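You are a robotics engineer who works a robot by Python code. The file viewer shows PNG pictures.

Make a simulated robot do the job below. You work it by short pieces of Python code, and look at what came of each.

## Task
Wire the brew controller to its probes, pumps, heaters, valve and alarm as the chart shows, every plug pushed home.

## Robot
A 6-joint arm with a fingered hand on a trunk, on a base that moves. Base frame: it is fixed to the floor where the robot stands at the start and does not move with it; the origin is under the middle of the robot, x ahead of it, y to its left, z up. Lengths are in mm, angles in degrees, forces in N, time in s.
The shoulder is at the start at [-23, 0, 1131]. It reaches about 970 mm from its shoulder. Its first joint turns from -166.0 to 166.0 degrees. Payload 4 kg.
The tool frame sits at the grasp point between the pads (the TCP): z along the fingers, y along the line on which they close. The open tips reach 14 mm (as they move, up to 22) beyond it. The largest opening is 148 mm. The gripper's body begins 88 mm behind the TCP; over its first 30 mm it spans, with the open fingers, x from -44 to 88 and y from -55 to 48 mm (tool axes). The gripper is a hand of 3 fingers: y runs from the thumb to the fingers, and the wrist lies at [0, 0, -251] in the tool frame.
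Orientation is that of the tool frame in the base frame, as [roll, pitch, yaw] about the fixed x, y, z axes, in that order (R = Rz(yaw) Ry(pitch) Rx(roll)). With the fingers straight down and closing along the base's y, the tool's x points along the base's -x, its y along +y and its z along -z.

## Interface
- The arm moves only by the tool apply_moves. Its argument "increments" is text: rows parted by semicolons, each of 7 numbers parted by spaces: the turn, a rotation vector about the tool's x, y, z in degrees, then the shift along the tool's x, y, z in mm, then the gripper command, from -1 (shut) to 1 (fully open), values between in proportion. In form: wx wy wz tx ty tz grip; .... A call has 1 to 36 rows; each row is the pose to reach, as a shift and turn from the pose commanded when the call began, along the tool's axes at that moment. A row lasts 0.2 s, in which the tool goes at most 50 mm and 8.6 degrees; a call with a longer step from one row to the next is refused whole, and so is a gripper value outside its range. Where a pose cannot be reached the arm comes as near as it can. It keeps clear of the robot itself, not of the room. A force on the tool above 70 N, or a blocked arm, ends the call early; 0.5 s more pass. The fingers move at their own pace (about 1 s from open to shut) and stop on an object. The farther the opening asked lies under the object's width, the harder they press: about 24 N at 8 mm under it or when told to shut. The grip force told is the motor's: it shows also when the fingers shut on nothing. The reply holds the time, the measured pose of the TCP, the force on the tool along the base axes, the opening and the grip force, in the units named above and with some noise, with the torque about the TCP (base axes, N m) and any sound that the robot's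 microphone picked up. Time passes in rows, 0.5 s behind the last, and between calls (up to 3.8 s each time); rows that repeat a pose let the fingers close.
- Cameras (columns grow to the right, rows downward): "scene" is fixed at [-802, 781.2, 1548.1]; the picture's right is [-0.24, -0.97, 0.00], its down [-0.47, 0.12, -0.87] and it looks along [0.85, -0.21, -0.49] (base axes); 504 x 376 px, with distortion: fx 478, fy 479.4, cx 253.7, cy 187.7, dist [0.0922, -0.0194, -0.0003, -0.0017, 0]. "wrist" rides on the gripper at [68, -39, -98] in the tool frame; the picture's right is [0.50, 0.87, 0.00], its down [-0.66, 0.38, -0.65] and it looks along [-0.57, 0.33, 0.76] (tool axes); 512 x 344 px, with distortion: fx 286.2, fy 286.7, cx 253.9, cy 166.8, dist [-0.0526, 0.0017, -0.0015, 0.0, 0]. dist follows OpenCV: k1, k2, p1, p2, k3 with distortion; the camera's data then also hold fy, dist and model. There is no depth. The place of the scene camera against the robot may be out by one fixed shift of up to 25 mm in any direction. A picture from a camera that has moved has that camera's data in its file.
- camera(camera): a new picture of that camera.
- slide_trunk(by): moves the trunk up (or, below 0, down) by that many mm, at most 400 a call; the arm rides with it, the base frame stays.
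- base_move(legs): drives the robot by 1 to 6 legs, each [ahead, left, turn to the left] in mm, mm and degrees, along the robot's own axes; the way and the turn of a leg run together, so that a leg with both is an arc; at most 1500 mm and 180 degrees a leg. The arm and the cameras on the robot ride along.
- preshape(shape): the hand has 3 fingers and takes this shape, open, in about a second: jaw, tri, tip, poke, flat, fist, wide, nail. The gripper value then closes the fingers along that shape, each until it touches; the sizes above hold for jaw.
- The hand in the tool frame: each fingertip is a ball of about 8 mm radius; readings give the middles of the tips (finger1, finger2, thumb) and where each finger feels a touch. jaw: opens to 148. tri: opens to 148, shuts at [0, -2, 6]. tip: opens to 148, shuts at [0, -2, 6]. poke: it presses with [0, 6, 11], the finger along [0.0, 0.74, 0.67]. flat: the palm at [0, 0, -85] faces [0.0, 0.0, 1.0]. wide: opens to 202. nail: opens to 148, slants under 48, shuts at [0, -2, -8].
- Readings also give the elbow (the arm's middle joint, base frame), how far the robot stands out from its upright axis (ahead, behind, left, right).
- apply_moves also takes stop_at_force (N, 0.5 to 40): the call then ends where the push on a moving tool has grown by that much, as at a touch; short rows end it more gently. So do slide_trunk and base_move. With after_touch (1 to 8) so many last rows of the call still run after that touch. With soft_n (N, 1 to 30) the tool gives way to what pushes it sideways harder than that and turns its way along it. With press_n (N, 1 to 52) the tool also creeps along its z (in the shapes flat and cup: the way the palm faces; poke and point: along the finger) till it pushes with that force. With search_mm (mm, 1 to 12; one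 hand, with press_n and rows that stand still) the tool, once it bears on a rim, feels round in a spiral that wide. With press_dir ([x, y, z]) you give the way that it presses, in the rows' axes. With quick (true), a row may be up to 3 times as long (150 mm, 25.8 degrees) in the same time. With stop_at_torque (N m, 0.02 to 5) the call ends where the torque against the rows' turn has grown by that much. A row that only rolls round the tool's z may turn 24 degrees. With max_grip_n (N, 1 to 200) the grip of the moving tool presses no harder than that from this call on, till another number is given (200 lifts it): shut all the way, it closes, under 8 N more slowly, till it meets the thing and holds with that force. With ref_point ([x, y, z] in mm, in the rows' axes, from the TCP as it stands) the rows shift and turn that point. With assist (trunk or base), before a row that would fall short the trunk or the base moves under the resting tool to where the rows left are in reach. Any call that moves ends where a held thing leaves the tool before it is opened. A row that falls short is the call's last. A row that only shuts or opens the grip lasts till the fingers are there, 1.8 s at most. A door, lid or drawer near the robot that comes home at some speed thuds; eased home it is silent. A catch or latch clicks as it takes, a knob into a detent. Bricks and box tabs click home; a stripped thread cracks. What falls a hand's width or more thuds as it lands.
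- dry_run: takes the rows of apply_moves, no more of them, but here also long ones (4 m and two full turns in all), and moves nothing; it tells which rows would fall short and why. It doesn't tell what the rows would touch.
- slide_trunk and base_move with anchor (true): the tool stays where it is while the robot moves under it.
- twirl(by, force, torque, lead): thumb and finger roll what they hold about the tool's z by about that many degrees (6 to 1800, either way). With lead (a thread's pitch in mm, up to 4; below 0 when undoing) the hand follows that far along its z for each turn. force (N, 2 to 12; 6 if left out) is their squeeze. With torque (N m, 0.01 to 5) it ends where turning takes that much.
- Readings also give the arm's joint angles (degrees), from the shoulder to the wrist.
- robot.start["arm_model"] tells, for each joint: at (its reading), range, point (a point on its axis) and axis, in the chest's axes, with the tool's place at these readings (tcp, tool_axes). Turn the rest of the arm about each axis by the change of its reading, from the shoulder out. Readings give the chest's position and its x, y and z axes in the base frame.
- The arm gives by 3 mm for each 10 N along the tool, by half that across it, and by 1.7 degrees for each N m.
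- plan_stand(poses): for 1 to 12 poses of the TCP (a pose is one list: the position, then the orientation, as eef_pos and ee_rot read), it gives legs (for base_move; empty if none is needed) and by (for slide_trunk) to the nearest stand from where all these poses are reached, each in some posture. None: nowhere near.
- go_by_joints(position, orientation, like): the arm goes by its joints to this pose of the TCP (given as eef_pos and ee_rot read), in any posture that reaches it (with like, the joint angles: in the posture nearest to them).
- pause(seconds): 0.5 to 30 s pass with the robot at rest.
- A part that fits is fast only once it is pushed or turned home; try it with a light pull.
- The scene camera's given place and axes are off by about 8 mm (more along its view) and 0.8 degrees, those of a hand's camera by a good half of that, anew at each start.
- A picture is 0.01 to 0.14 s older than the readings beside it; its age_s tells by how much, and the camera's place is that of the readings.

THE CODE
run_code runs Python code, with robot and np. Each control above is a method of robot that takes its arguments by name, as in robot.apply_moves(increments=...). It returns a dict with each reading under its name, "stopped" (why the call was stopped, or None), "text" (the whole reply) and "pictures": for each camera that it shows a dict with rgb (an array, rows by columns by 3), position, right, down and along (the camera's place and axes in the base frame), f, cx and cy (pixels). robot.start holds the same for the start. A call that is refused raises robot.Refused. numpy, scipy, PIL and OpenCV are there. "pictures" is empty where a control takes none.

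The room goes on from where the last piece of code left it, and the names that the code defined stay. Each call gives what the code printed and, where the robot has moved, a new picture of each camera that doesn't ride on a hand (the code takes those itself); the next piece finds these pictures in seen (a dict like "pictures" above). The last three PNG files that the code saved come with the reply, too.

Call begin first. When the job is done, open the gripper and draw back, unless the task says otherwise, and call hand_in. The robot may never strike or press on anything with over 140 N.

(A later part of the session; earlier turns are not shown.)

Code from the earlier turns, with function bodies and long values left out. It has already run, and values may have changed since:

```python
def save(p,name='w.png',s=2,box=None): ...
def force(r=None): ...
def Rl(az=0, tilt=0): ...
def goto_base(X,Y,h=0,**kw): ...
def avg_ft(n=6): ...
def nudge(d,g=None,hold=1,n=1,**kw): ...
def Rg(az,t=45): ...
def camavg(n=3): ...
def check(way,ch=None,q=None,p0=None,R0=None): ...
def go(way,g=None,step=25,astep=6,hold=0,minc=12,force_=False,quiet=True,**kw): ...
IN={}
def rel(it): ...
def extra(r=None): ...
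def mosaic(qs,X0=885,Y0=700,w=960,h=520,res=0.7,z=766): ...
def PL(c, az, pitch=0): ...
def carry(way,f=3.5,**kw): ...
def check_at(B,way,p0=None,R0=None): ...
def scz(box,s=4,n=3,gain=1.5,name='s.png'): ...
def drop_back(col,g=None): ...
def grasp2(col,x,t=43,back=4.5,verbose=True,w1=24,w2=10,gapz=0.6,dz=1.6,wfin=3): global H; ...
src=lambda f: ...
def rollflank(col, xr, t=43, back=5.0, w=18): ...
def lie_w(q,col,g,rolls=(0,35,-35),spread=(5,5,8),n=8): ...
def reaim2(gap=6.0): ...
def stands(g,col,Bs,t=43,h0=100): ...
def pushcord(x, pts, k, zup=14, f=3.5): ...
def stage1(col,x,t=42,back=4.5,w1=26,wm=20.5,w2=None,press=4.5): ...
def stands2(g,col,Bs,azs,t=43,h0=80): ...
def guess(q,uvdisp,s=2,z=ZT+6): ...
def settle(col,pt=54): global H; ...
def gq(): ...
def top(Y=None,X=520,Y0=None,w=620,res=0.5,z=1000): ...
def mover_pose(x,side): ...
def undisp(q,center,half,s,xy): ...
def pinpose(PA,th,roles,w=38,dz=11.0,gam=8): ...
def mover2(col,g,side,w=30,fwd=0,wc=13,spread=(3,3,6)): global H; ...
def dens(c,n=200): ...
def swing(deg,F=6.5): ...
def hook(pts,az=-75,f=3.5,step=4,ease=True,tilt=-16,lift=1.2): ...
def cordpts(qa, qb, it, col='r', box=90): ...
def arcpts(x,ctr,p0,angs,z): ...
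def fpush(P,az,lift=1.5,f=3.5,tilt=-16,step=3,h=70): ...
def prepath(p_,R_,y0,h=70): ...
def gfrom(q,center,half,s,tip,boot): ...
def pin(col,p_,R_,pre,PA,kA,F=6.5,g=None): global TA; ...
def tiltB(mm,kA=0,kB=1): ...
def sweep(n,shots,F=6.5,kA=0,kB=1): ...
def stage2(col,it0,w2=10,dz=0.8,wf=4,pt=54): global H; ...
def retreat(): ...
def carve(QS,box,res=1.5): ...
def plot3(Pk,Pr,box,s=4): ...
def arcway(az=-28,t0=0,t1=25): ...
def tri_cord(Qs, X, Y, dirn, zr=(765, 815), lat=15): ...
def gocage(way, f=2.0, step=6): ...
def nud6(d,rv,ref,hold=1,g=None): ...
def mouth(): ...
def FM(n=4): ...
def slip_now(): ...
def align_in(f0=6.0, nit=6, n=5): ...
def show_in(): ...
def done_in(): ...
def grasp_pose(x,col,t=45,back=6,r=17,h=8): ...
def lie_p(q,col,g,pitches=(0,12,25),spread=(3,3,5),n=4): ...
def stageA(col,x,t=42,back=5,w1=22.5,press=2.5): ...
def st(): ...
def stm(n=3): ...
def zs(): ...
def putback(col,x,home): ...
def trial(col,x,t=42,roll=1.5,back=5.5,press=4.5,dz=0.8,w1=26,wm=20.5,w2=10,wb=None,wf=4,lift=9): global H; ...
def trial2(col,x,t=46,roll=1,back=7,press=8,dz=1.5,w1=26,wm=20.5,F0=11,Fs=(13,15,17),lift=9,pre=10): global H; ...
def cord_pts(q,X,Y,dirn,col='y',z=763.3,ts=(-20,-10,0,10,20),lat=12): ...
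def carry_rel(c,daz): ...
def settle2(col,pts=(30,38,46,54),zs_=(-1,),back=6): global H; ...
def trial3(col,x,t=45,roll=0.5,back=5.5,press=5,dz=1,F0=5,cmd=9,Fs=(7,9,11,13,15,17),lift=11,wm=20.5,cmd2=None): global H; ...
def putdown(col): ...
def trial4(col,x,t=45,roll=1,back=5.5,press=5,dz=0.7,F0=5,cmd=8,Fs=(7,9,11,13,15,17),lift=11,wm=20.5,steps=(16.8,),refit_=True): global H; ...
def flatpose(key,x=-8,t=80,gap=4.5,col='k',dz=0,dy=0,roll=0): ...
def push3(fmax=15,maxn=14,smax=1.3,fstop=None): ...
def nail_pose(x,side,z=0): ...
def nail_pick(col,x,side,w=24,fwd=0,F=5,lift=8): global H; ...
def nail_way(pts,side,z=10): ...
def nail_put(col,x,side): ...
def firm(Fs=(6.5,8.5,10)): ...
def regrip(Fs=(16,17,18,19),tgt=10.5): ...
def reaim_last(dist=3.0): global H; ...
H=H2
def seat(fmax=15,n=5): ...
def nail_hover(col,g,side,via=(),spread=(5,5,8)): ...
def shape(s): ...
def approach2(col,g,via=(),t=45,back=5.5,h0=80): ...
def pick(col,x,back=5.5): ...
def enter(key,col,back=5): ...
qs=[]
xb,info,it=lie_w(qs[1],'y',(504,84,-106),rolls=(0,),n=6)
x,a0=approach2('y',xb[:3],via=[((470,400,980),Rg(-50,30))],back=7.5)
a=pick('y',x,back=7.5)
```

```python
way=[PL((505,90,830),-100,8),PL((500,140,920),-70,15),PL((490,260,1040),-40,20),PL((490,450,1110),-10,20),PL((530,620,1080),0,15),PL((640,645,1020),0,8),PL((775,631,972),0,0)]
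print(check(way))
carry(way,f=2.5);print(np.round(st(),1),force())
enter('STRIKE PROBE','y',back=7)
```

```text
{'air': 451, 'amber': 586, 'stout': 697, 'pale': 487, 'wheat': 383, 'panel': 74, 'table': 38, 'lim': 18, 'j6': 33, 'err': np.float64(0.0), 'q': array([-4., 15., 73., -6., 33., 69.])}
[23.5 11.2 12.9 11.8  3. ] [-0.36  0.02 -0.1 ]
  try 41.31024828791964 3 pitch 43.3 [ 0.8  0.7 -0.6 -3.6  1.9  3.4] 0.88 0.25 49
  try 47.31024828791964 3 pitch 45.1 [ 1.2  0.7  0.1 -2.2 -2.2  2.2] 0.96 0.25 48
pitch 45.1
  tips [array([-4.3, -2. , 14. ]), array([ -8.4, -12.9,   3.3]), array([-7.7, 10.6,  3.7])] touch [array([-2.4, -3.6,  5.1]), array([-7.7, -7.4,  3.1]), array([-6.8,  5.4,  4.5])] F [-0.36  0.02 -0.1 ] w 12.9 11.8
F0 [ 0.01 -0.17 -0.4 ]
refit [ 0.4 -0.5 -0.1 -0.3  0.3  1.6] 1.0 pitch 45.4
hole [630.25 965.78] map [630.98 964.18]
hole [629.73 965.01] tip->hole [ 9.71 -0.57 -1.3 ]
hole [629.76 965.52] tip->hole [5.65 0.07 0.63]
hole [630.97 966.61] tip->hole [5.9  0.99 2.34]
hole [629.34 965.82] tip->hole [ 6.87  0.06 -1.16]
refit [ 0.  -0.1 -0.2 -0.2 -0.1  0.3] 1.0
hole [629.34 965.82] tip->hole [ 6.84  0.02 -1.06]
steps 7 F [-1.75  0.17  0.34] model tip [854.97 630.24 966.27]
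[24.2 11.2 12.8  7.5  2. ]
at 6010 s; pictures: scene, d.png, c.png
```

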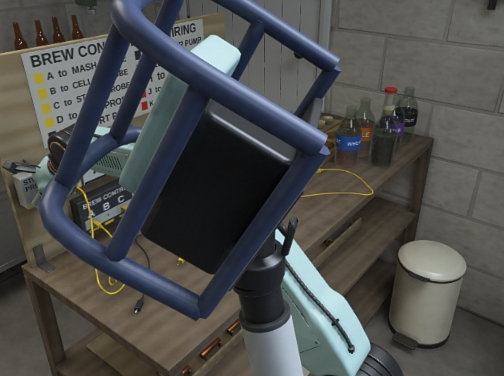

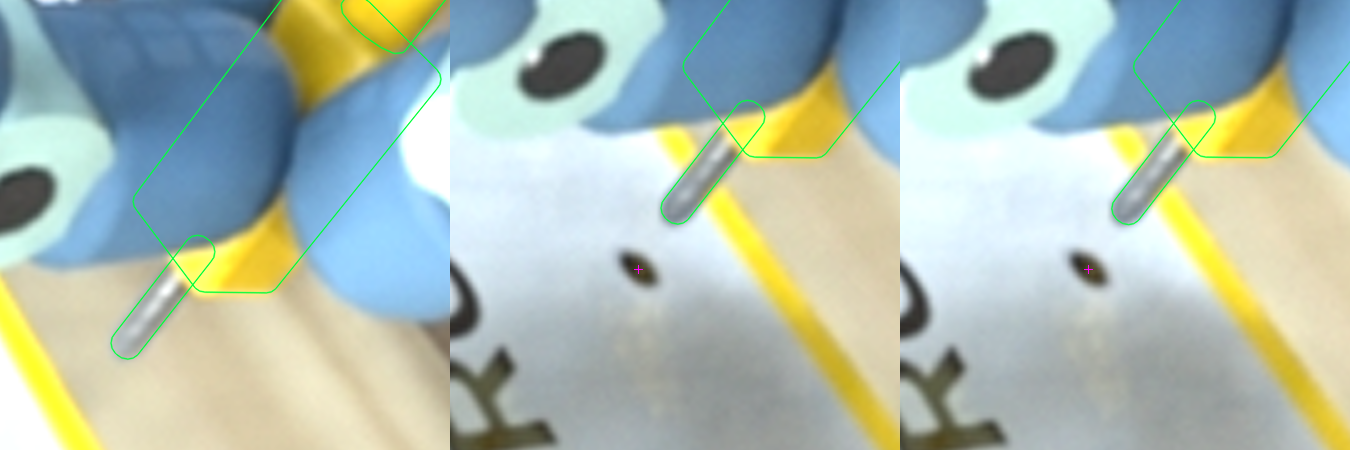

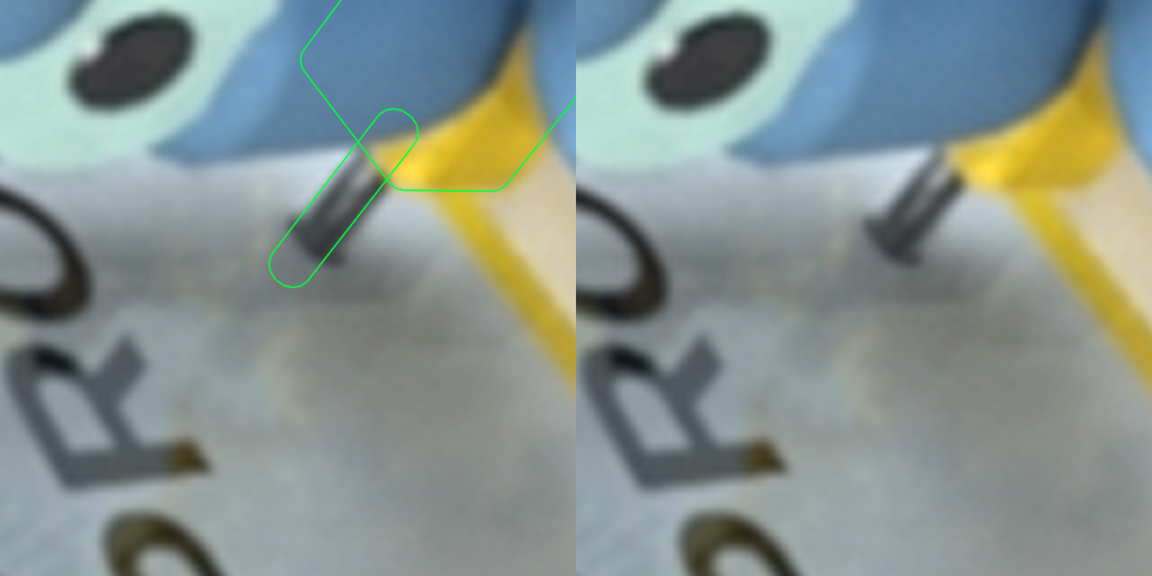

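```python
nudge([0.5,0,0],g=-1,hold=4,max_grip_n=18);print(np.round(st(),1))
align_in(f0=4,nit=6,n=3)
slip_now();IN['Hs']=H
res_=push3(fmax=14,maxn=18,fstop=14.5,smax=2.0);print(res_);rel(IN['it2'])
save(show_in(),'c.png',1.1)
```

```text
[24.2 10.1 13.   7.7  2. ]
 al x 4.9 F[-1.6  0.4 -0. ] M[ -5. -23.   5.] [0. 0. 0.]
 al x 4.0 F[-1.7  0.7  1.1] M[-32. -45. -22.] [0. 0. 0.]
 al x 5.0 F[-2.8  0.6  1.2] M[-20. -51.  14.] [0. 0. 0.]
 al x 6.4 F[-3.3  0.2  1.5] M[ -0. -16.  22.] [0. 0. 0.]
 al x 6.7 F[-2.9  0.6  0.9] M[ -8. -15.  -5.] [ 0.  -0.9  1.2]
 F[-1.   0.  -0.1] M[-29.   1.] gap 6.8 (1.00) slip -0.7 sep 23.7 D 10.6 grip 13.3/8.4 
 F[-2.3  0.   0.9] M[-19.  -0.] gap 6.3 (0.96) slip -0.2 sep 21.9 D 10.7 grip 13.5/18.2 
 F[-5.3  0.1  1. ] M[-39.   7.] gap 5.9 (0.96) slip -0.4 sep 22.8 D 10.0 grip 13.9/18.6 
 F[-6.4  0.1  1. ] M[-51.  16.] gap 5.0 (1.00) slip -0.5 sep 24.2 D 10.3 grip 13.8/18.1 
 F[-8.2  0.2  1.1] M[-46.   1.] gap 4.5 (1.00) slip -0.5 sep 23.1 D 9.1 grip 13.1/18.5 
 F[-9.8  0.4  1.1] M[-43.  12.] gap 3.6 (1.00) slip -0.5 sep 23.1 D 9.1 grip 13.2/18.2 
 F[-7.9 -0.2  1.2] M[-41.  42.] gap 2.3 (0.96) slip -0.3 sep 23.1 D 9.1 grip 13.2/17.9 
 F[-7.5  0.7  0.6] M[-15.  17.] gap 1.4 (0.88) slip 0.1 sep 23.1 D 9.1 grip 13.6/18.4 
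 F[-7.8 -0.1  1.1] M[-11.  23.] gap 1.0 (0.86) slip -0.0 sep 23.1 D 9.7 grip 13.7/18.2 
 F[-8.4  0.3  1.3] M[-46.   2.] gap 0.3 (0.88) slip -0.1 sep 22.2 D 10.1 grip 13.7/18.0 
 F[-9.2 -0.7  1.4] M[-13.  51.] gap 0.2 (0.88) slip -0.1 sep 22.8 D 10.3 grip 13.5/17.7 
 F[-10.7   0.3  -0.4] M[-61.  29.] gap 0.8 (0.86) slip -0.1 sep 21.6 D 9.4 grip 13.5/17.9 
 F[-12.9  -0.5   0.5] M[-64.  35.] gap -0.1 (0.82) slip -0.2 sep 21.6 D 9.4 grip 14.3/18.4 
 F[-14.9  -1.6   0.3] M[-65.  25.] gap -1.3 (0.84) slip -0.3 sep 21.6 D 9.5 grip 14.2/17.4 
home
  tips [array([-5.4, -0.4, 12.4]), array([ -5.6, -11.5,   2.8]), array([-4.4, 10.1,  2.9])] touch [array([-2.1,  2.9,  5.6]), array([-5.2, -7.1,  1.6]), array([-4.5,  6. ,  2.7])] F [-14.89  -1.43   0.53] w 14.2 17.4
at 6057 s; pictures: scene, c.png
```

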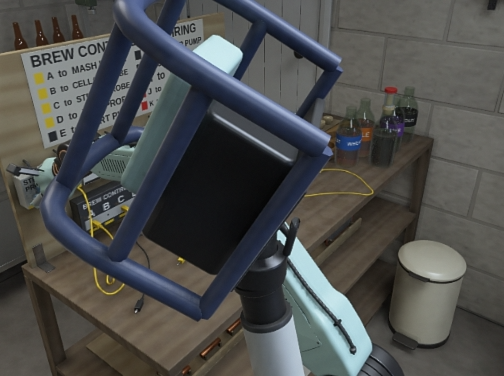

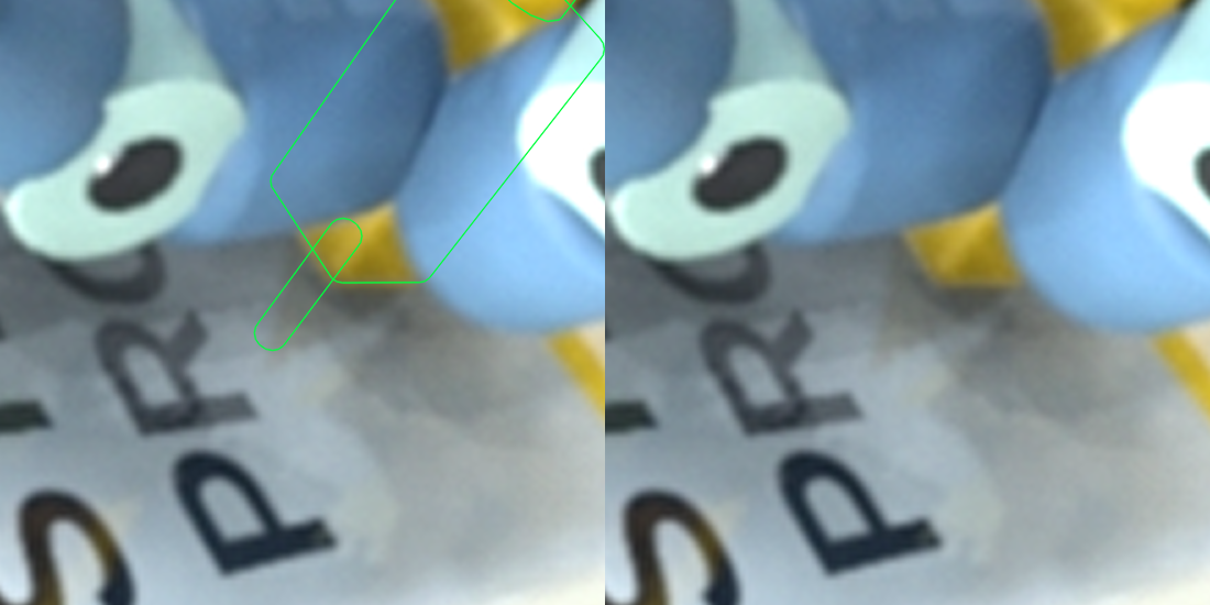

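```python
done_in();nudge([0,0,0],hold=0,max_grip_n=200);retreat()
go([((480,500,1010),Rg(0,10))],g=1,step=35)
goto_base(50,200)
qs=[]
for X,Y in [(480,540),(480,330)]:
    go([((X,Y,1020),Rl(0,-3))],g=1,step=35,hold=3);qs.append(camavg(2))
save(mosaic(qs,X0=870,Y0=720,w=620,h=440,res=0.55),'o.png',1);scz((20,130,280,330),s=4.2)
```

```text
opened [0.15 0.13 0.17] [[31.8, 18.6, -2.2], None, None]
gap -0.6 [629.65 965.26   1.9   -2.23   4.03] hole [630.01 966.24] 8.1 0.92 0.05 0.47
base [ 51.02 202.07   0.15]
at 6081 s; pictures: scene, w.png, o.png, s.png
```

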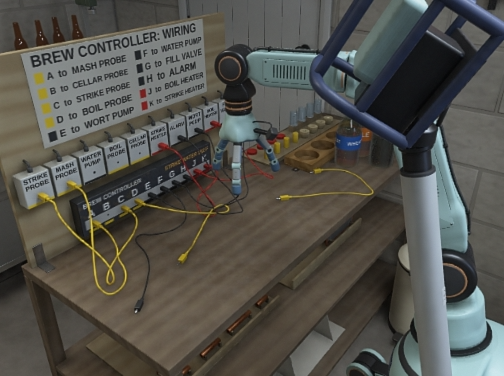

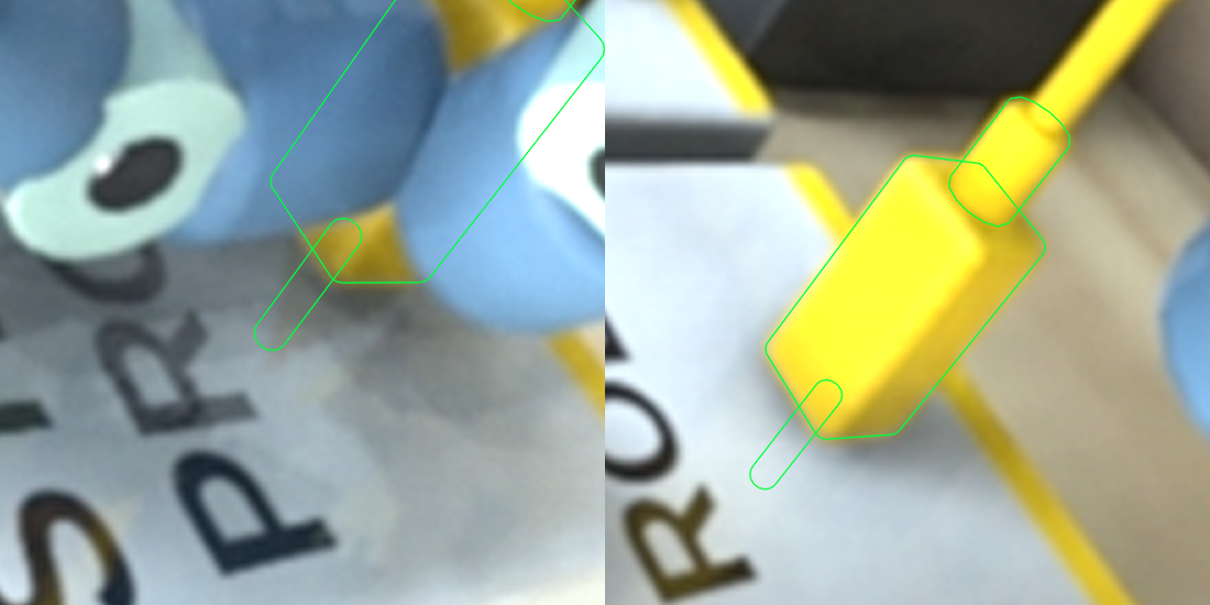

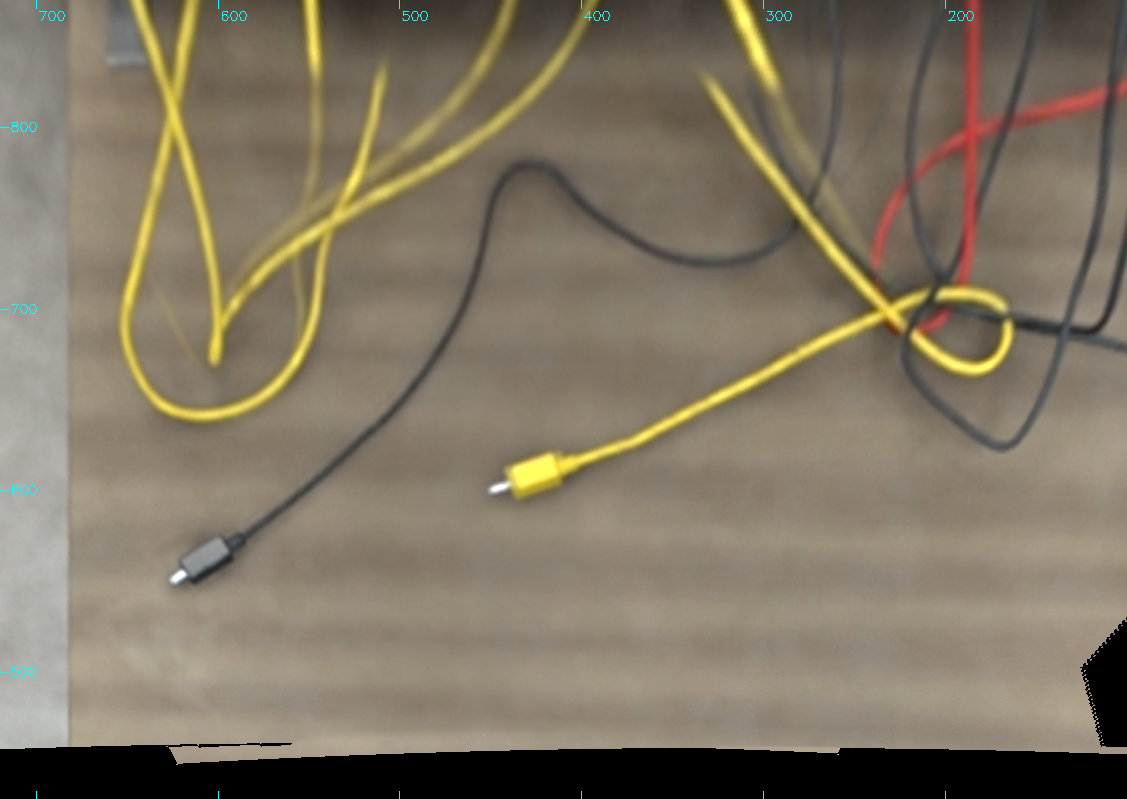

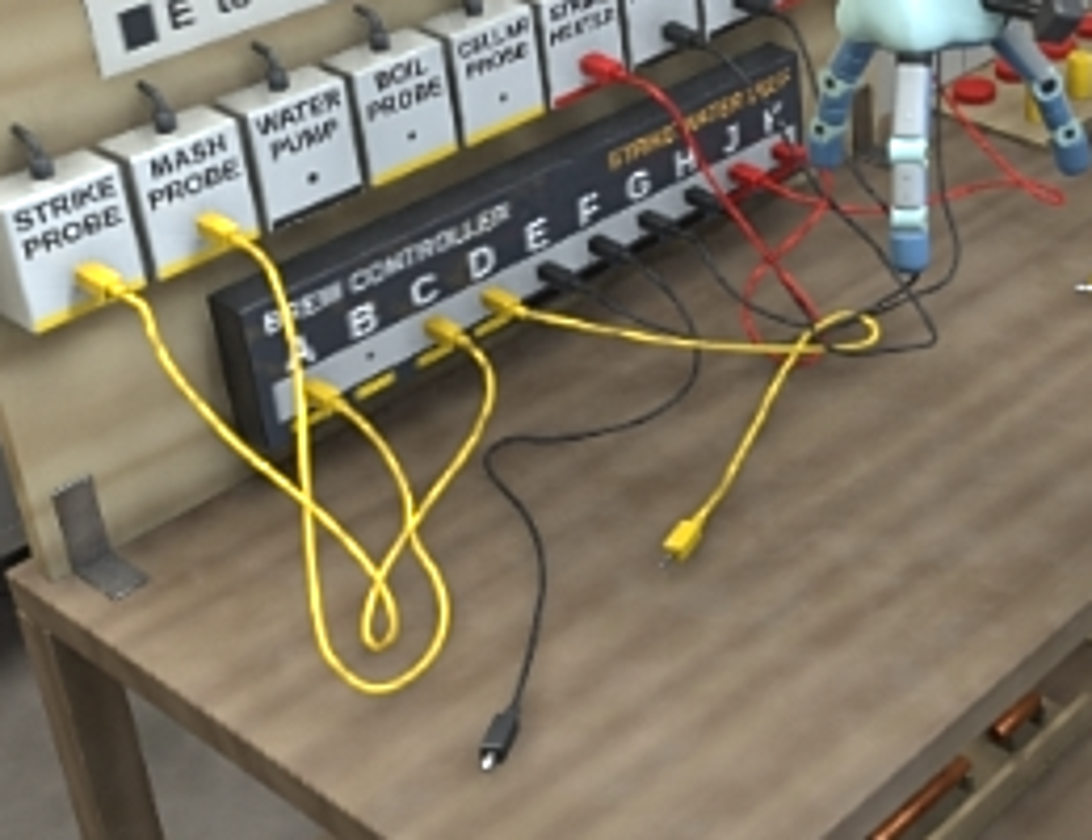

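```python
xp,info,it=lie_w(qs[1],'y',(609,425,108),rolls=(0,),n=6)
stands(xp[:3],'y',[(70,230),(70,180),(70,120),(100,200)],t=45,h0=80)
for B in [(70,230),(70,180),(100,200)]:
  for t_ in (45,55):
    print(B,t_,check_at(B,[((600,400,1000),Rg(0,35)),((760,408,975),Rg(0,t_)),((828,408,970),Rg(0,t_))]))
```

```text
lie [607.9 426.5 108.7  -2.8] 1.0 0.0 24
(70, 230) {'panel': 114, 'table': 10, 'lim': 24, 'j6': 64, 'err': np.float64(0.0), 'q': array([ -3.,  34.,  73.,  43.,  79., -62.])}
(70, 180) {'panel': 114, 'table': 10, 'lim': 24, 'j6': 62, 'err': np.float64(0.0), 'q': array([ -8.,  35.,  72.,  44.,  76., -58.])}
(70, 120) {'panel': 114, 'table': 10, 'lim': 24, 'j6': 61, 'err': np.float64(0.0), 'q': array([-13.,  37.,  69.,  44.,  73., -53.])}
(100, 200) {'panel': 114, 'table': 10, 'lim': 24, 'j6': 61, 'err': np.float64(0.0), 'q': array([ -6.,  30.,  82.,  44.,  74., -63.])}
(70, 230) 45 {'panel': 14, 'table': 200, 'lim': 24, 'j6': 37, 'err': np.float64(0.0), 'q': array([-20.,  29.,  53., -24.,  44.,  88.])}
(70, 230) 55 {'panel': 19, 'table': 193, 'lim': 24, 'j6': 25, 'err': np.float64(0.0), 'q': array([-20.,  24.,  67., -43.,  28., 107.])}
(70, 180) 45 {'panel': 14, 'table': 200, 'lim': 24, 'j6': 41, 'err': np.float64(0.0), 'q': array([-24.,  33.,  45., -28.,  49.,  92.])}
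(70, 180) 55 {'panel': 19, 'table': 193, 'lim': 24, 'j6': 31, 'err': np.float64(0.0), 'q': array([-25.,  27.,  62., -46.,  33., 111.])}
(100, 200) 45 {'panel': 14, 'table': 200, 'lim': 24, 'j6': 38, 'err': np.float64(0.0), 'q': array([-24.,  25.,  60., -30.,  43.,  96.])}
(100, 200) 55 {'panel': 19, 'table': 193, 'lim': 24, 'j6': 28, 'err': np.float64(0.0), 'q': array([-24.,  21.,  73., -51.,  29., 117.])}
at 6081 s; pictures: none, as the robot has not moved
```

```python
go([((480,330,1000),Rg(0,15))],g=1,step=35,astep=8)
goto_base(70,220)
x,a0=approach2('y',xp[:3],via=[((520,380,960),Rg(55,30))],back=6);save(a0,'d.png',1)
a=pick('y',x,back=6)
if a is not None: save(a,'c.png',1.1)
```

```text
base [ 70.25 215.92   0.05]
lie [608.  426.9 108.6   3. ] 1.0 0.01 62
None
lie [608.3 427.  108.7   3.9] 1.0 0.03 74
t45 roll1 back6 press5 F0 5 -> weak
     s1[z 1.7 3.7 sep 29.1 D 26.9 w 21.0 F 0.1 n1 Fz 5]
     w16.8[z 2.2 2.2 sep 25.6 D 19.8 w 16.8 F 1.5 n2 Fz 3]
     c1[z 2.3 2.5 sep 24.1 D 17.2 w 15.5 F 5.2 n2 Fz 4]
     up[z 10.4 9.8 sep 25.9 D 19.9 w 16.0 F 2.3 n2 Fz -0]
  G3 [24.9 17.2 15.3  4.4  2. ]
  F 6.5 [24.8 18.7 15.3  2.9  2. ]
  F 8.5 [25.5 18.1 15.2  3.9  2. ]
  F 10 [25.5 16.6 14.4  4.8  2. ]
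 lim 11.5 [25.1 15.6 14.6  5.5  2. ]
 lim 13 [24.7 14.  13.4  5.8  2. ]
 lim 14.5 [25.4 12.9 14.4  6.4  2. ]
 lim 16 [24.1 13.5 13.6  7.4  2. ]
 lim 17 [23.  11.8 14.   7.4  2. ]
[23.  11.8 14.   7.8  2. ]
[23.  12.4 14.   7.6  2. ]
  try 46 3 pitch 46.1 [-0.3  0.7  1.   0.1  0.1 -0.1] 0.84 0.24 49
  try 52 3 pitch 46.7 [-0.2  0.8  2.   0.2 -5.3 -0.4] 0.83 0.25 48
  try 58 3 pitch 48.8 [-0.2  0.8  2.3 -2.7 -9.1 -1.2] 0.83 0.19 41
pitch 48.8
  tips [array([-3. , -1.8, 13.5]), array([ -8. , -12.1,   1.3]), array([-8.3, 10.8,  3.3])] touch [None, array([-7.9, -7.4,  1.4]), array([-7.9,  5.4,  3.1])] F [-0.14 -0.37 -0.22] w 14.0 7.6
at 6133 s; pictures: scene, d.png, c.png
```

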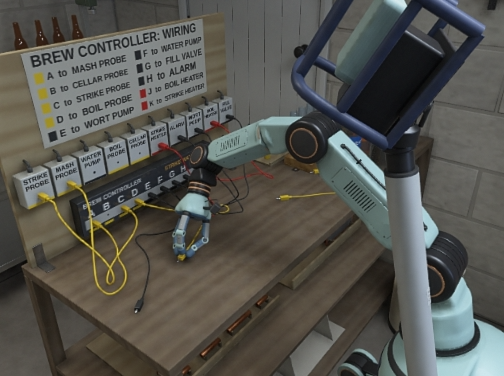

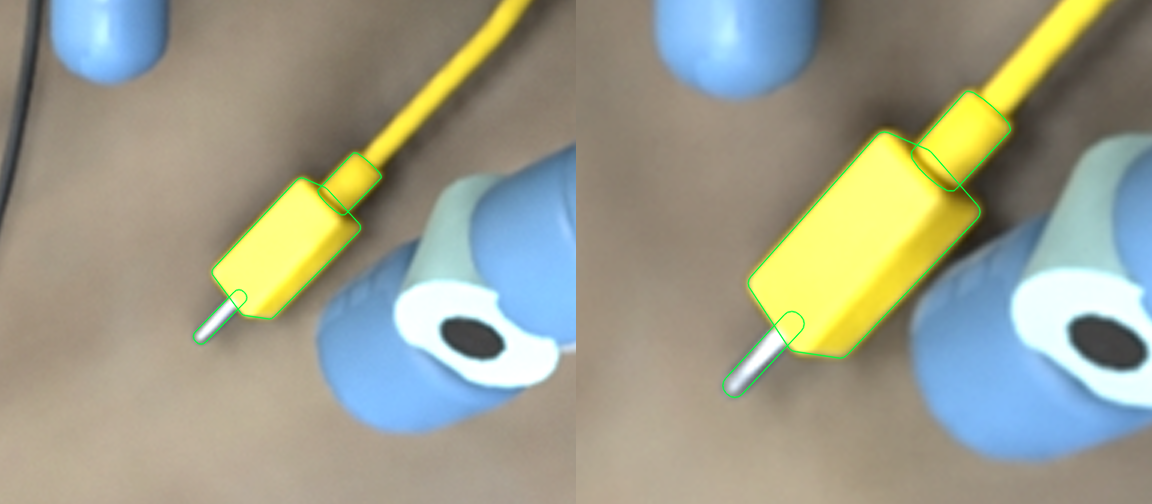

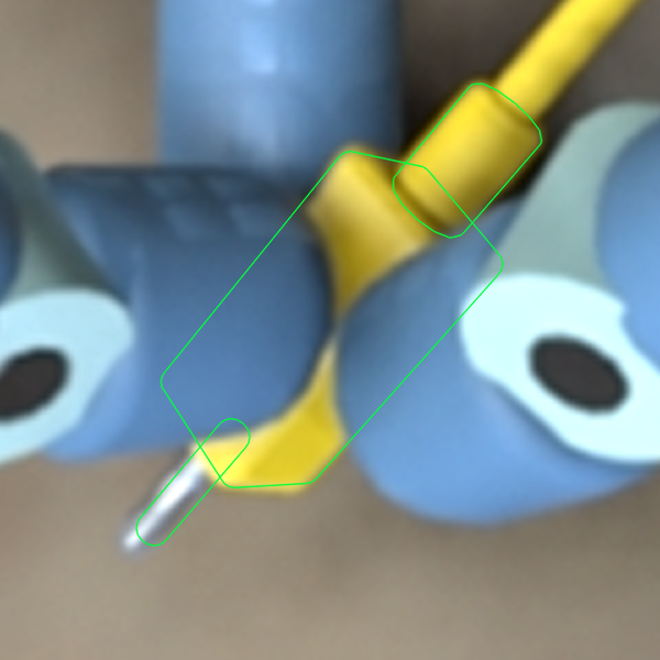

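```python
regrip(Fs=(18,18.5,19),tgt=10)
a=settle2('y',pts=(46,52),zs_=(3,),back=5.5);save(a,'c.png',1)
way=[PL((620,410,805),95,5),PL((650,390,860),60,10),PL((700,385,910),30,8),PL((745,395,948),10,4),PL((778,408,970),0,0)]
print(check(way))
if st()[4]>=2 and st()[0]>22:
    for w in way:
        carry([w],f=2.0,hold=1);print(np.round(st(),1),avg_ft(2)[0])
scz((60,110,280,290),s=5)
```

```text
lim 18 [23.  12.1 14.1  8.2  2. ]
 lim 18.5 [23.  11.1 13.8 12.4  3. ]
  try 46 3 pitch 48.5 [-0.4  1.1  0.2 -0.9  2.5  0.7] 0.74 0.28 47
  try 52 3 pitch 49.3 [-0.1  1.2  1.1 -0.2 -2.7  0.3] 0.81 0.38 48
pitch 49.3
  tips [array([-6.7, -0.6, 13.6]), array([ -7.9, -12.3,   2.1]), array([-7.7, 10.8,  3. ])] touch [array([-2.3, -1.9,  4.4]), array([-7.9, -6.3,  3.3]), array([-7.8,  6.2,  2.6])] F [ 0.21 -0.06 -0.08] w 13.9 12.5
{'air': 539, 'amber': 686, 'stout': 793, 'pale': 579, 'wheat': 477, 'panel': 74, 'table': 29, 'lim': 39, 'j6': 25, 'err': np.float64(0.1), 'q': array([-23.,  17.,  74., -39.,  34., 105.])}
[23.  10.9 13.2 12.3  3. ] [-0.23  0.14 -0.07]
[24.  11.  13.8 12.8  3. ] [-0.23  0.11 -0.09]
[24.  11.  14.  12.6  3. ] [ 0.08 -0.14 -0.05]
[24.  11.  13.6 13.1  3. ] [ 0.12 -0.24 -0.23]
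[24.   9.8 14.2 10.8  3. ] [-0.07 -0.08 -0.18]
at 6157 s; pictures: scene, c.png, s.png
```

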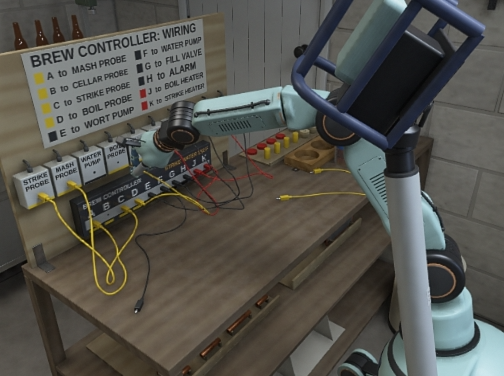

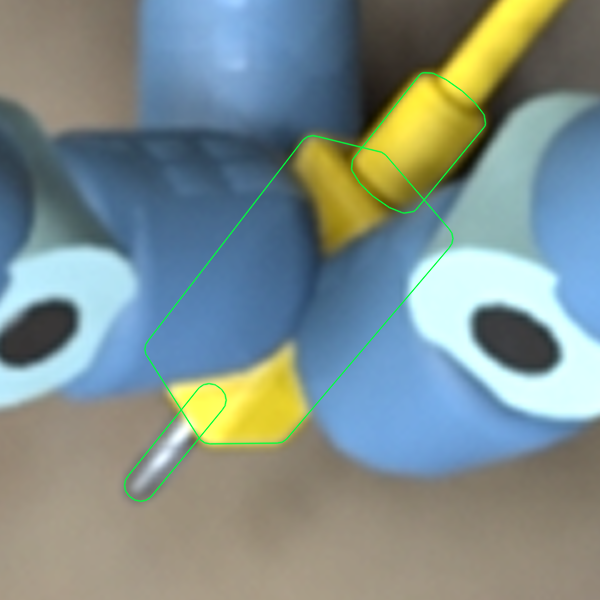

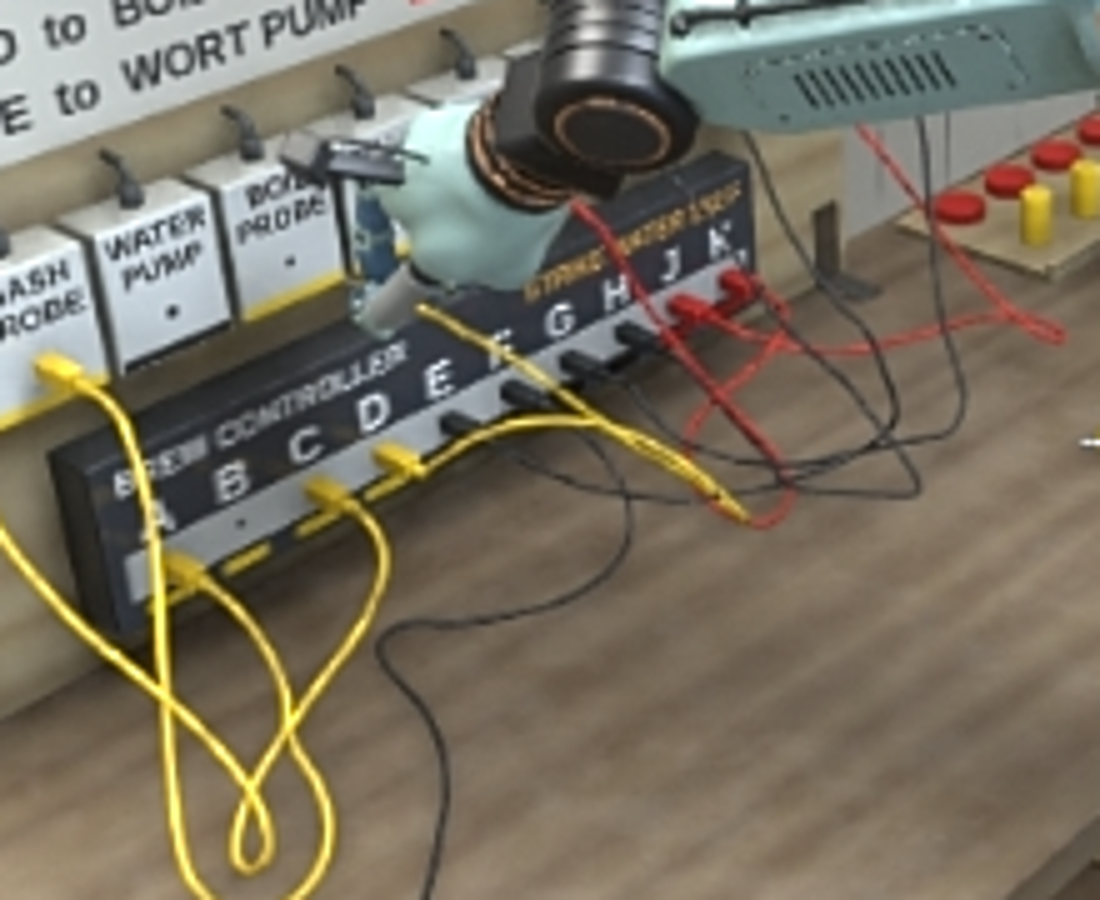

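```python
enter('BOIL PROBE','y',back=5.5)
```

```text
try 45.30700603884328 3 pitch 45.9 [-0.8  1.1 -0.7  2.4  0.9  4.5] 0.94 0.18 47
  try 51.30700603884328 3 pitch 47.0 [-0.4  1.2  0.3  2.6 -4.1  3.9] 0.98 0.21 48
pitch 47.0
  tips [array([-4.5, -0.5, 12.7]), array([ -7.8, -12.1,   3.8]), array([-7.2, 11.9,  2.4])] touch [array([-1.6, -1.9,  5. ]), array([-7.6, -6. ,  3.9]), array([-6.6,  6.5,  3. ])] F [ 0.1  -0.12 -0.24] w 14.1 13.2
F0 [ 0.   -0.08 -0.24]
refit [ 0.1 -0.1  0.1 -0.1 -0.4 -0.2] 1.0 pitch 46.6
hole [408.22 967.42] map [408.08 964.64]
hole [407.51 965.67] tip->hole [ 8.55 -1.51  0.7 ]
hole [408.36 966.39] tip->hole [ 6.18  0.43 -0.42]
hole [407.88 965.7 ] tip->hole [ 7.23 -0.74 -0.91]
hole [407.36 965.92] tip->hole [6.38 0.19 0.4 ]
refit [ 0.2  0.2  0.5 -0.5 -0.5 -0.1] 1.0
hole [407.36 965.92] tip->hole [ 6.2   0.05 -0.34]
steps 7 F [-1.76  0.69  1.06] model tip [854.83 407.74 966.14]
[22.8 10.4 14.5 18.6  3. ]
at 6177 s; pictures: scene, d.png, c.png
```

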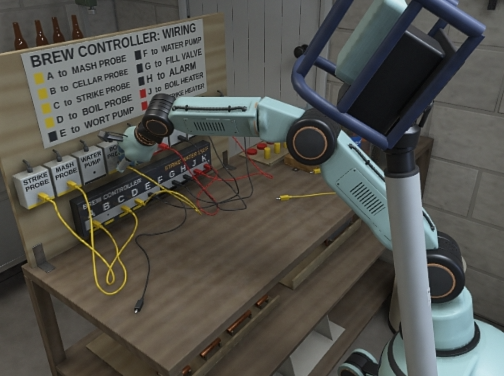

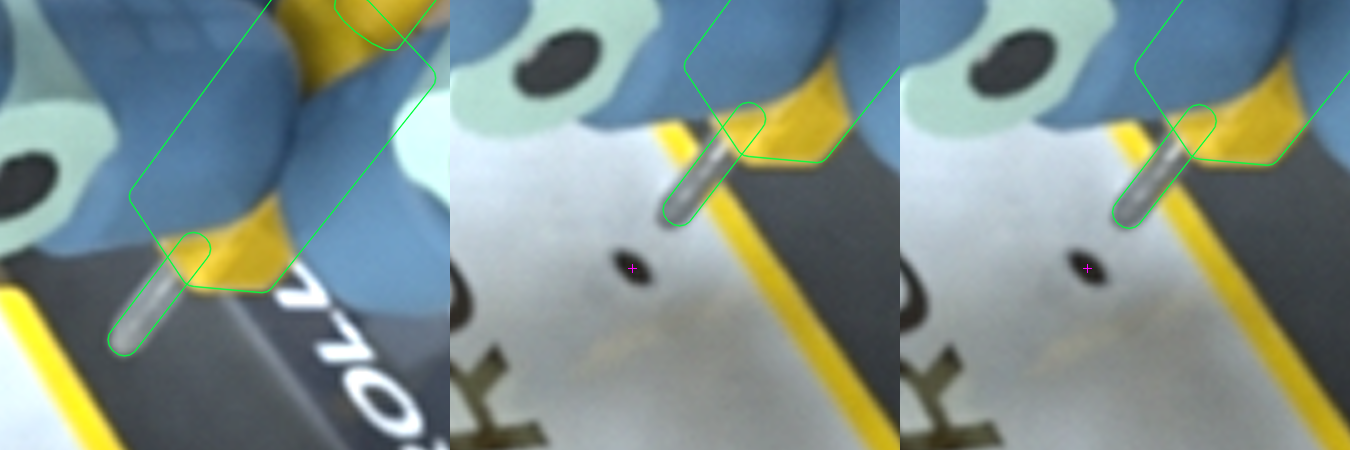

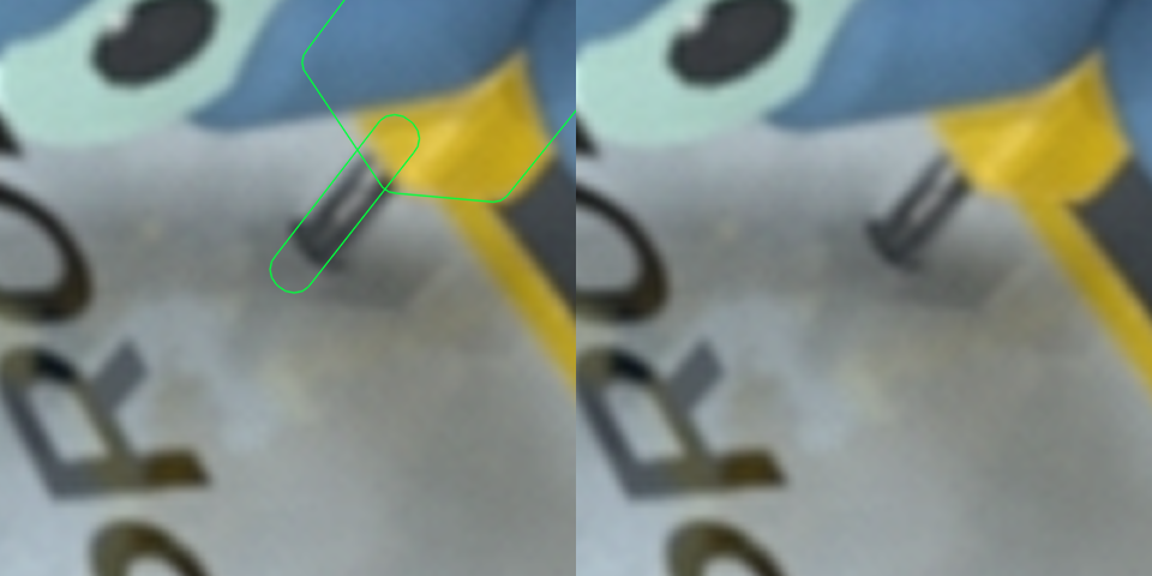

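```python
def homein():
    align_in(f0=4,nit=6,n=3)
    slip_now();IN['Hs']=H
    res_=push3(fmax=14,maxn=18,fstop=14.5,smax=2.0);print(res_);rel(IN['it2'])
    save(show_in(),'c.png',1.1);return res_
homein()
```

```text
al x 3.7 F[-2.1  0.8  0.8] M[-20. -30.  -2.] [0. 0. 0.]
 al x 3.7 F[-1.9  0.5  1. ] M[ -4. -11.   5.] [0. 0. 0.]
 al x 4.1 F[-2.8  0.7  0.9] M[ -2.  -2. -18.] [0. 0. 0.]
 al x 4.0 F[-2.9  0.8  0.9] M[  5. -23.  11.] [0. 0. 0.]
 al x 5.2 F[-3.4  0.3  0.9] M[-12. -25.  13.] [0. 0. 0.]
 al x 5.4 F[-2.5  0.5  0.6] M[  7. -31.   3.] [ 0.  -1.4  0.7]
 F[-2.7 -0.1  0.3] M[-25.  16.] gap 6.4 (0.96) slip -0.4 sep 22.6 D 10.2 grip 14.9/18.3 
 F[-4.1 -0.2  0.6] M[-13.  10.] gap 6.3 (0.96) slip -0.6 sep 22.1 D 10.3 grip 14.8/18.5 
 F[-6.5  0.3  0.9] M[-27.  40.] gap 5.7 (0.93) slip -0.8 sep 22.1 D 10.7 grip 14.9/18.5 
 F[-7.9  0.1  0.4] M[-47.  39.] gap 4.3 (1.00) slip -0.9 sep 22.0 D 11.5 grip 14.9/18.0 
 F[-8.2 -0.1  1.1] M[-24.  -4.] gap 3.6 (1.00) slip -0.8 sep 22.7 D 10.8 grip 14.9/18.8 
 F[-9.5  0.3  1.1] M[-23. -10.] gap 3.8 (1.00) slip -0.9 sep 20.6 D 10.5 grip 15.6/18.9 
unsure
  tips [array([-2.8, -2.3, 14.4]), array([ -6.2, -10.8,   3.9]), array([-5.9,  9.8,  5.3])] touch [array([ 0. , -0.3,  6.8]), array([-7.5, -7.2,  4. ]), array([-5.5,  5.2,  5.2])] F [-9.33  0.21  1.19] w 15.6 18.9
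at 6207 s; pictures: scene, c.png
```

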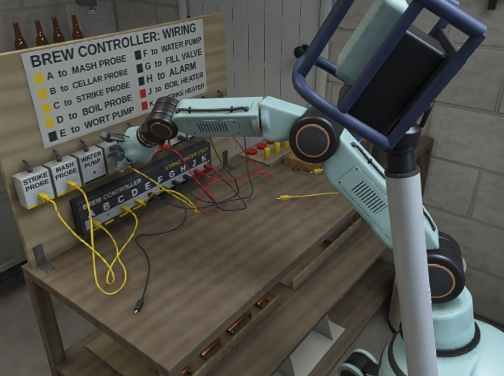

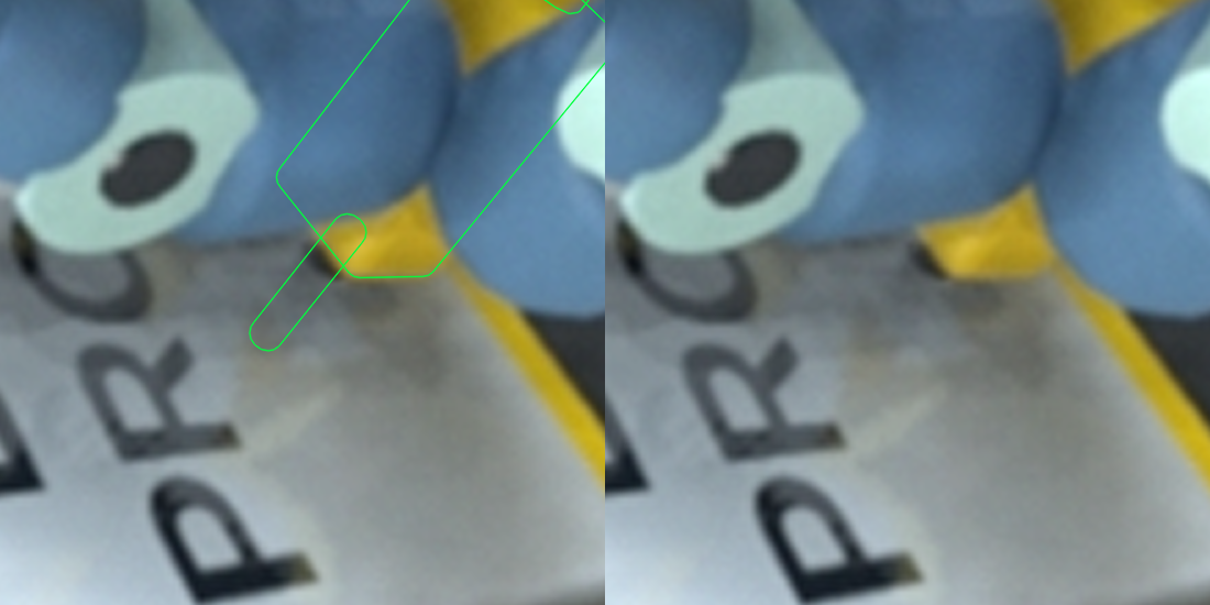

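```python
for i in range(10):
    nudge([0.9,0,-0.1],hold=1);F_,M_=FM(2);gap,inl,s=slip_now();v=st()
    print(' F%s M%s gap %.1f (%.2f) slip %.1f sep %.1f D %.1f grip %.1f'%(F_.round(1),M_[1:].round(),gap,inl,s,v[0],v[1],v[3]),extra() or '')
    if F_[0]<-14.3 or v[0]<19.5 or inl<0.5: break
rel(IN['it2']);save(show_in(),'c.png',1.1)
```

```text
F[-10.6   0.4   1. ] M[-44.  -4.] gap 4.3 (1.00) slip 0.9 sep 20.6 D 10.5 grip 17.8 
 F[-7.8 -0.1  0.7] M[-10.   3.] gap 2.0 (1.00) slip 0.7 sep 20.6 D 10.5 grip 17.9 
 F[-7.9 -0.3  0.2] M[-4. 12.] gap 1.2 (1.00) slip 1.0 sep 22.3 D 11.3 grip 19.0 
 F[-7.6  0.   0. ] M[-37.  -6.] gap -0.3 (1.00) slip 0.9 sep 21.3 D 10.3 grip 17.9 
 F[-9.7 -0.8 -0.1] M[-44.  48.] gap -0.2 (1.00) slip 1.3 sep 21.9 D 10.9 grip 18.1 
 F[-11.2   0.2   1.2] M[-5. -6.] gap -0.3 (1.00) slip 1.3 sep 21.9 D 10.9 grip 18.5 
 F[-13.4  -0.6   1.2] M[-40.  34.] gap -0.6 (1.00) slip 1.4 sep 21.9 D 10.6 grip 19.1 
 F[-13.5  -0.8   1. ] M[-78.  13.] gap -0.5 (1.00) slip 1.5 sep 21.9 D 10.6 grip 18.6 
 F[-16.4  -1.    0.6] M[-81.  14.] gap -0.2 (1.00) slip 1.9 sep 21.9 D 10.4 grip 18.6 
  tips [array([-1.2, -1.7, 13.6]), array([ -6.2, -12.2,   3.7]), array([-4.4,  9.6,  4.5])] touch [array([1.3, 2.4, 5.1]), array([-6.1, -7.6,  4.3]), array([-5.1,  6.5,  4.8])] F [-16.25  -0.91   0.65] w 15.6 18.6
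at 6224 s; pictures: scene, c.png
```

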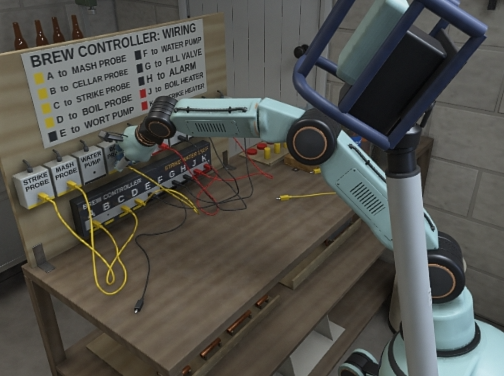

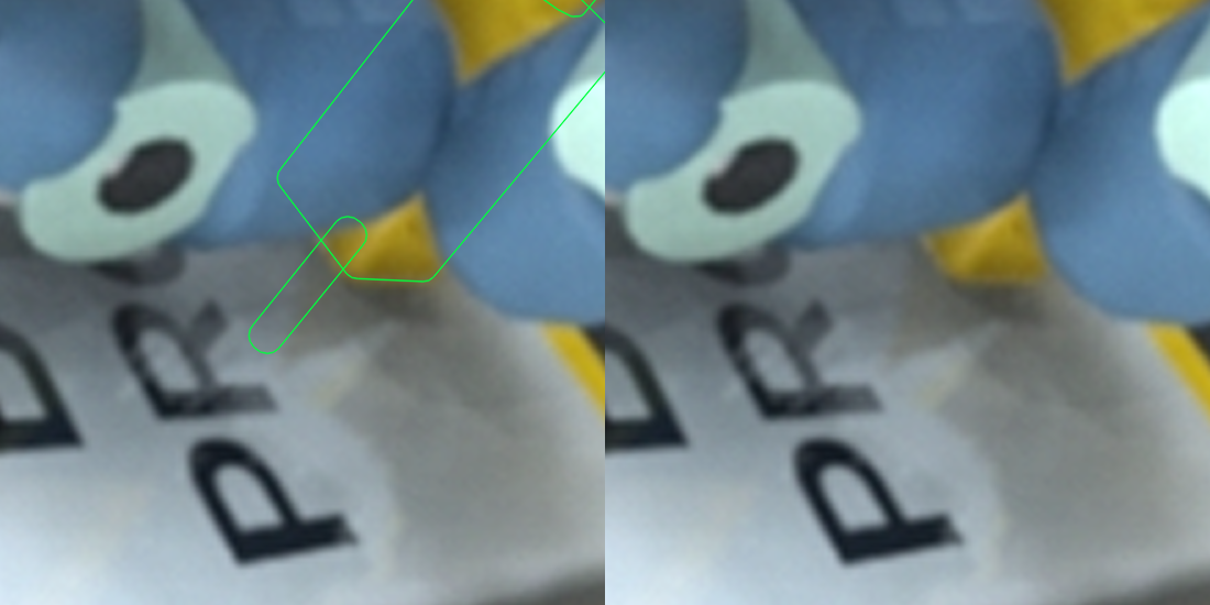

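```python
done_in();nudge([0,0,0],hold=0,max_grip_n=200);retreat()
go([((470,100,1010),Rg(0,10))],g=1,step=35)
go([((470,-40,1010),Rl(0,-3))],g=1,step=35,hold=3);q=camavg(2)
x3,info,it=lie_w(q,'y',(579,6,50),rolls=(0,),n=6)
stands(x3[:3],'y',[(30,285),(30,220),(30,150),(70,220)],t=45,h0=80)
scz((20,100,400,330),s=3)
```

```text
opened [0.08 0.28 0.15] [[31.0, 18.6, -3.1], None, None]
gap 0.3 [406.86 964.85   0.83  -1.55   1.84] hole [406.88 965.46] 8.0 0.93 0.05 0.44
lie [576.5   5.9  51.2  -3.5] 1.0 0.01 22
(30, 285) {'panel': 256, 'table': 10, 'lim': 22, 'j6': 65, 'err': np.float64(0.0), 'q': array([ 45.,  38.,  73.,  57.,  77., -59.])}
(30, 220) {'panel': 256, 'table': 10, 'lim': 22, 'j6': 63, 'err': np.float64(0.0), 'q': array([ 41.,  31.,  85.,  59.,  70., -61.])}
(30, 150) {'panel': 256, 'table': 10, 'lim': 22, 'j6': 59, 'err': np.float64(0.0), 'q': array([ 35.,  25.,  95.,  62.,  64., -62.])}
(70, 220) {'panel': 256, 'table': 10, 'lim': 22, 'j6': 63, 'err': np.float64(0.0), 'q': array([ 43.,  28.,  93.,  59.,  70., -66.])}
at 6242 s; pictures: scene, w.png, s.png
```

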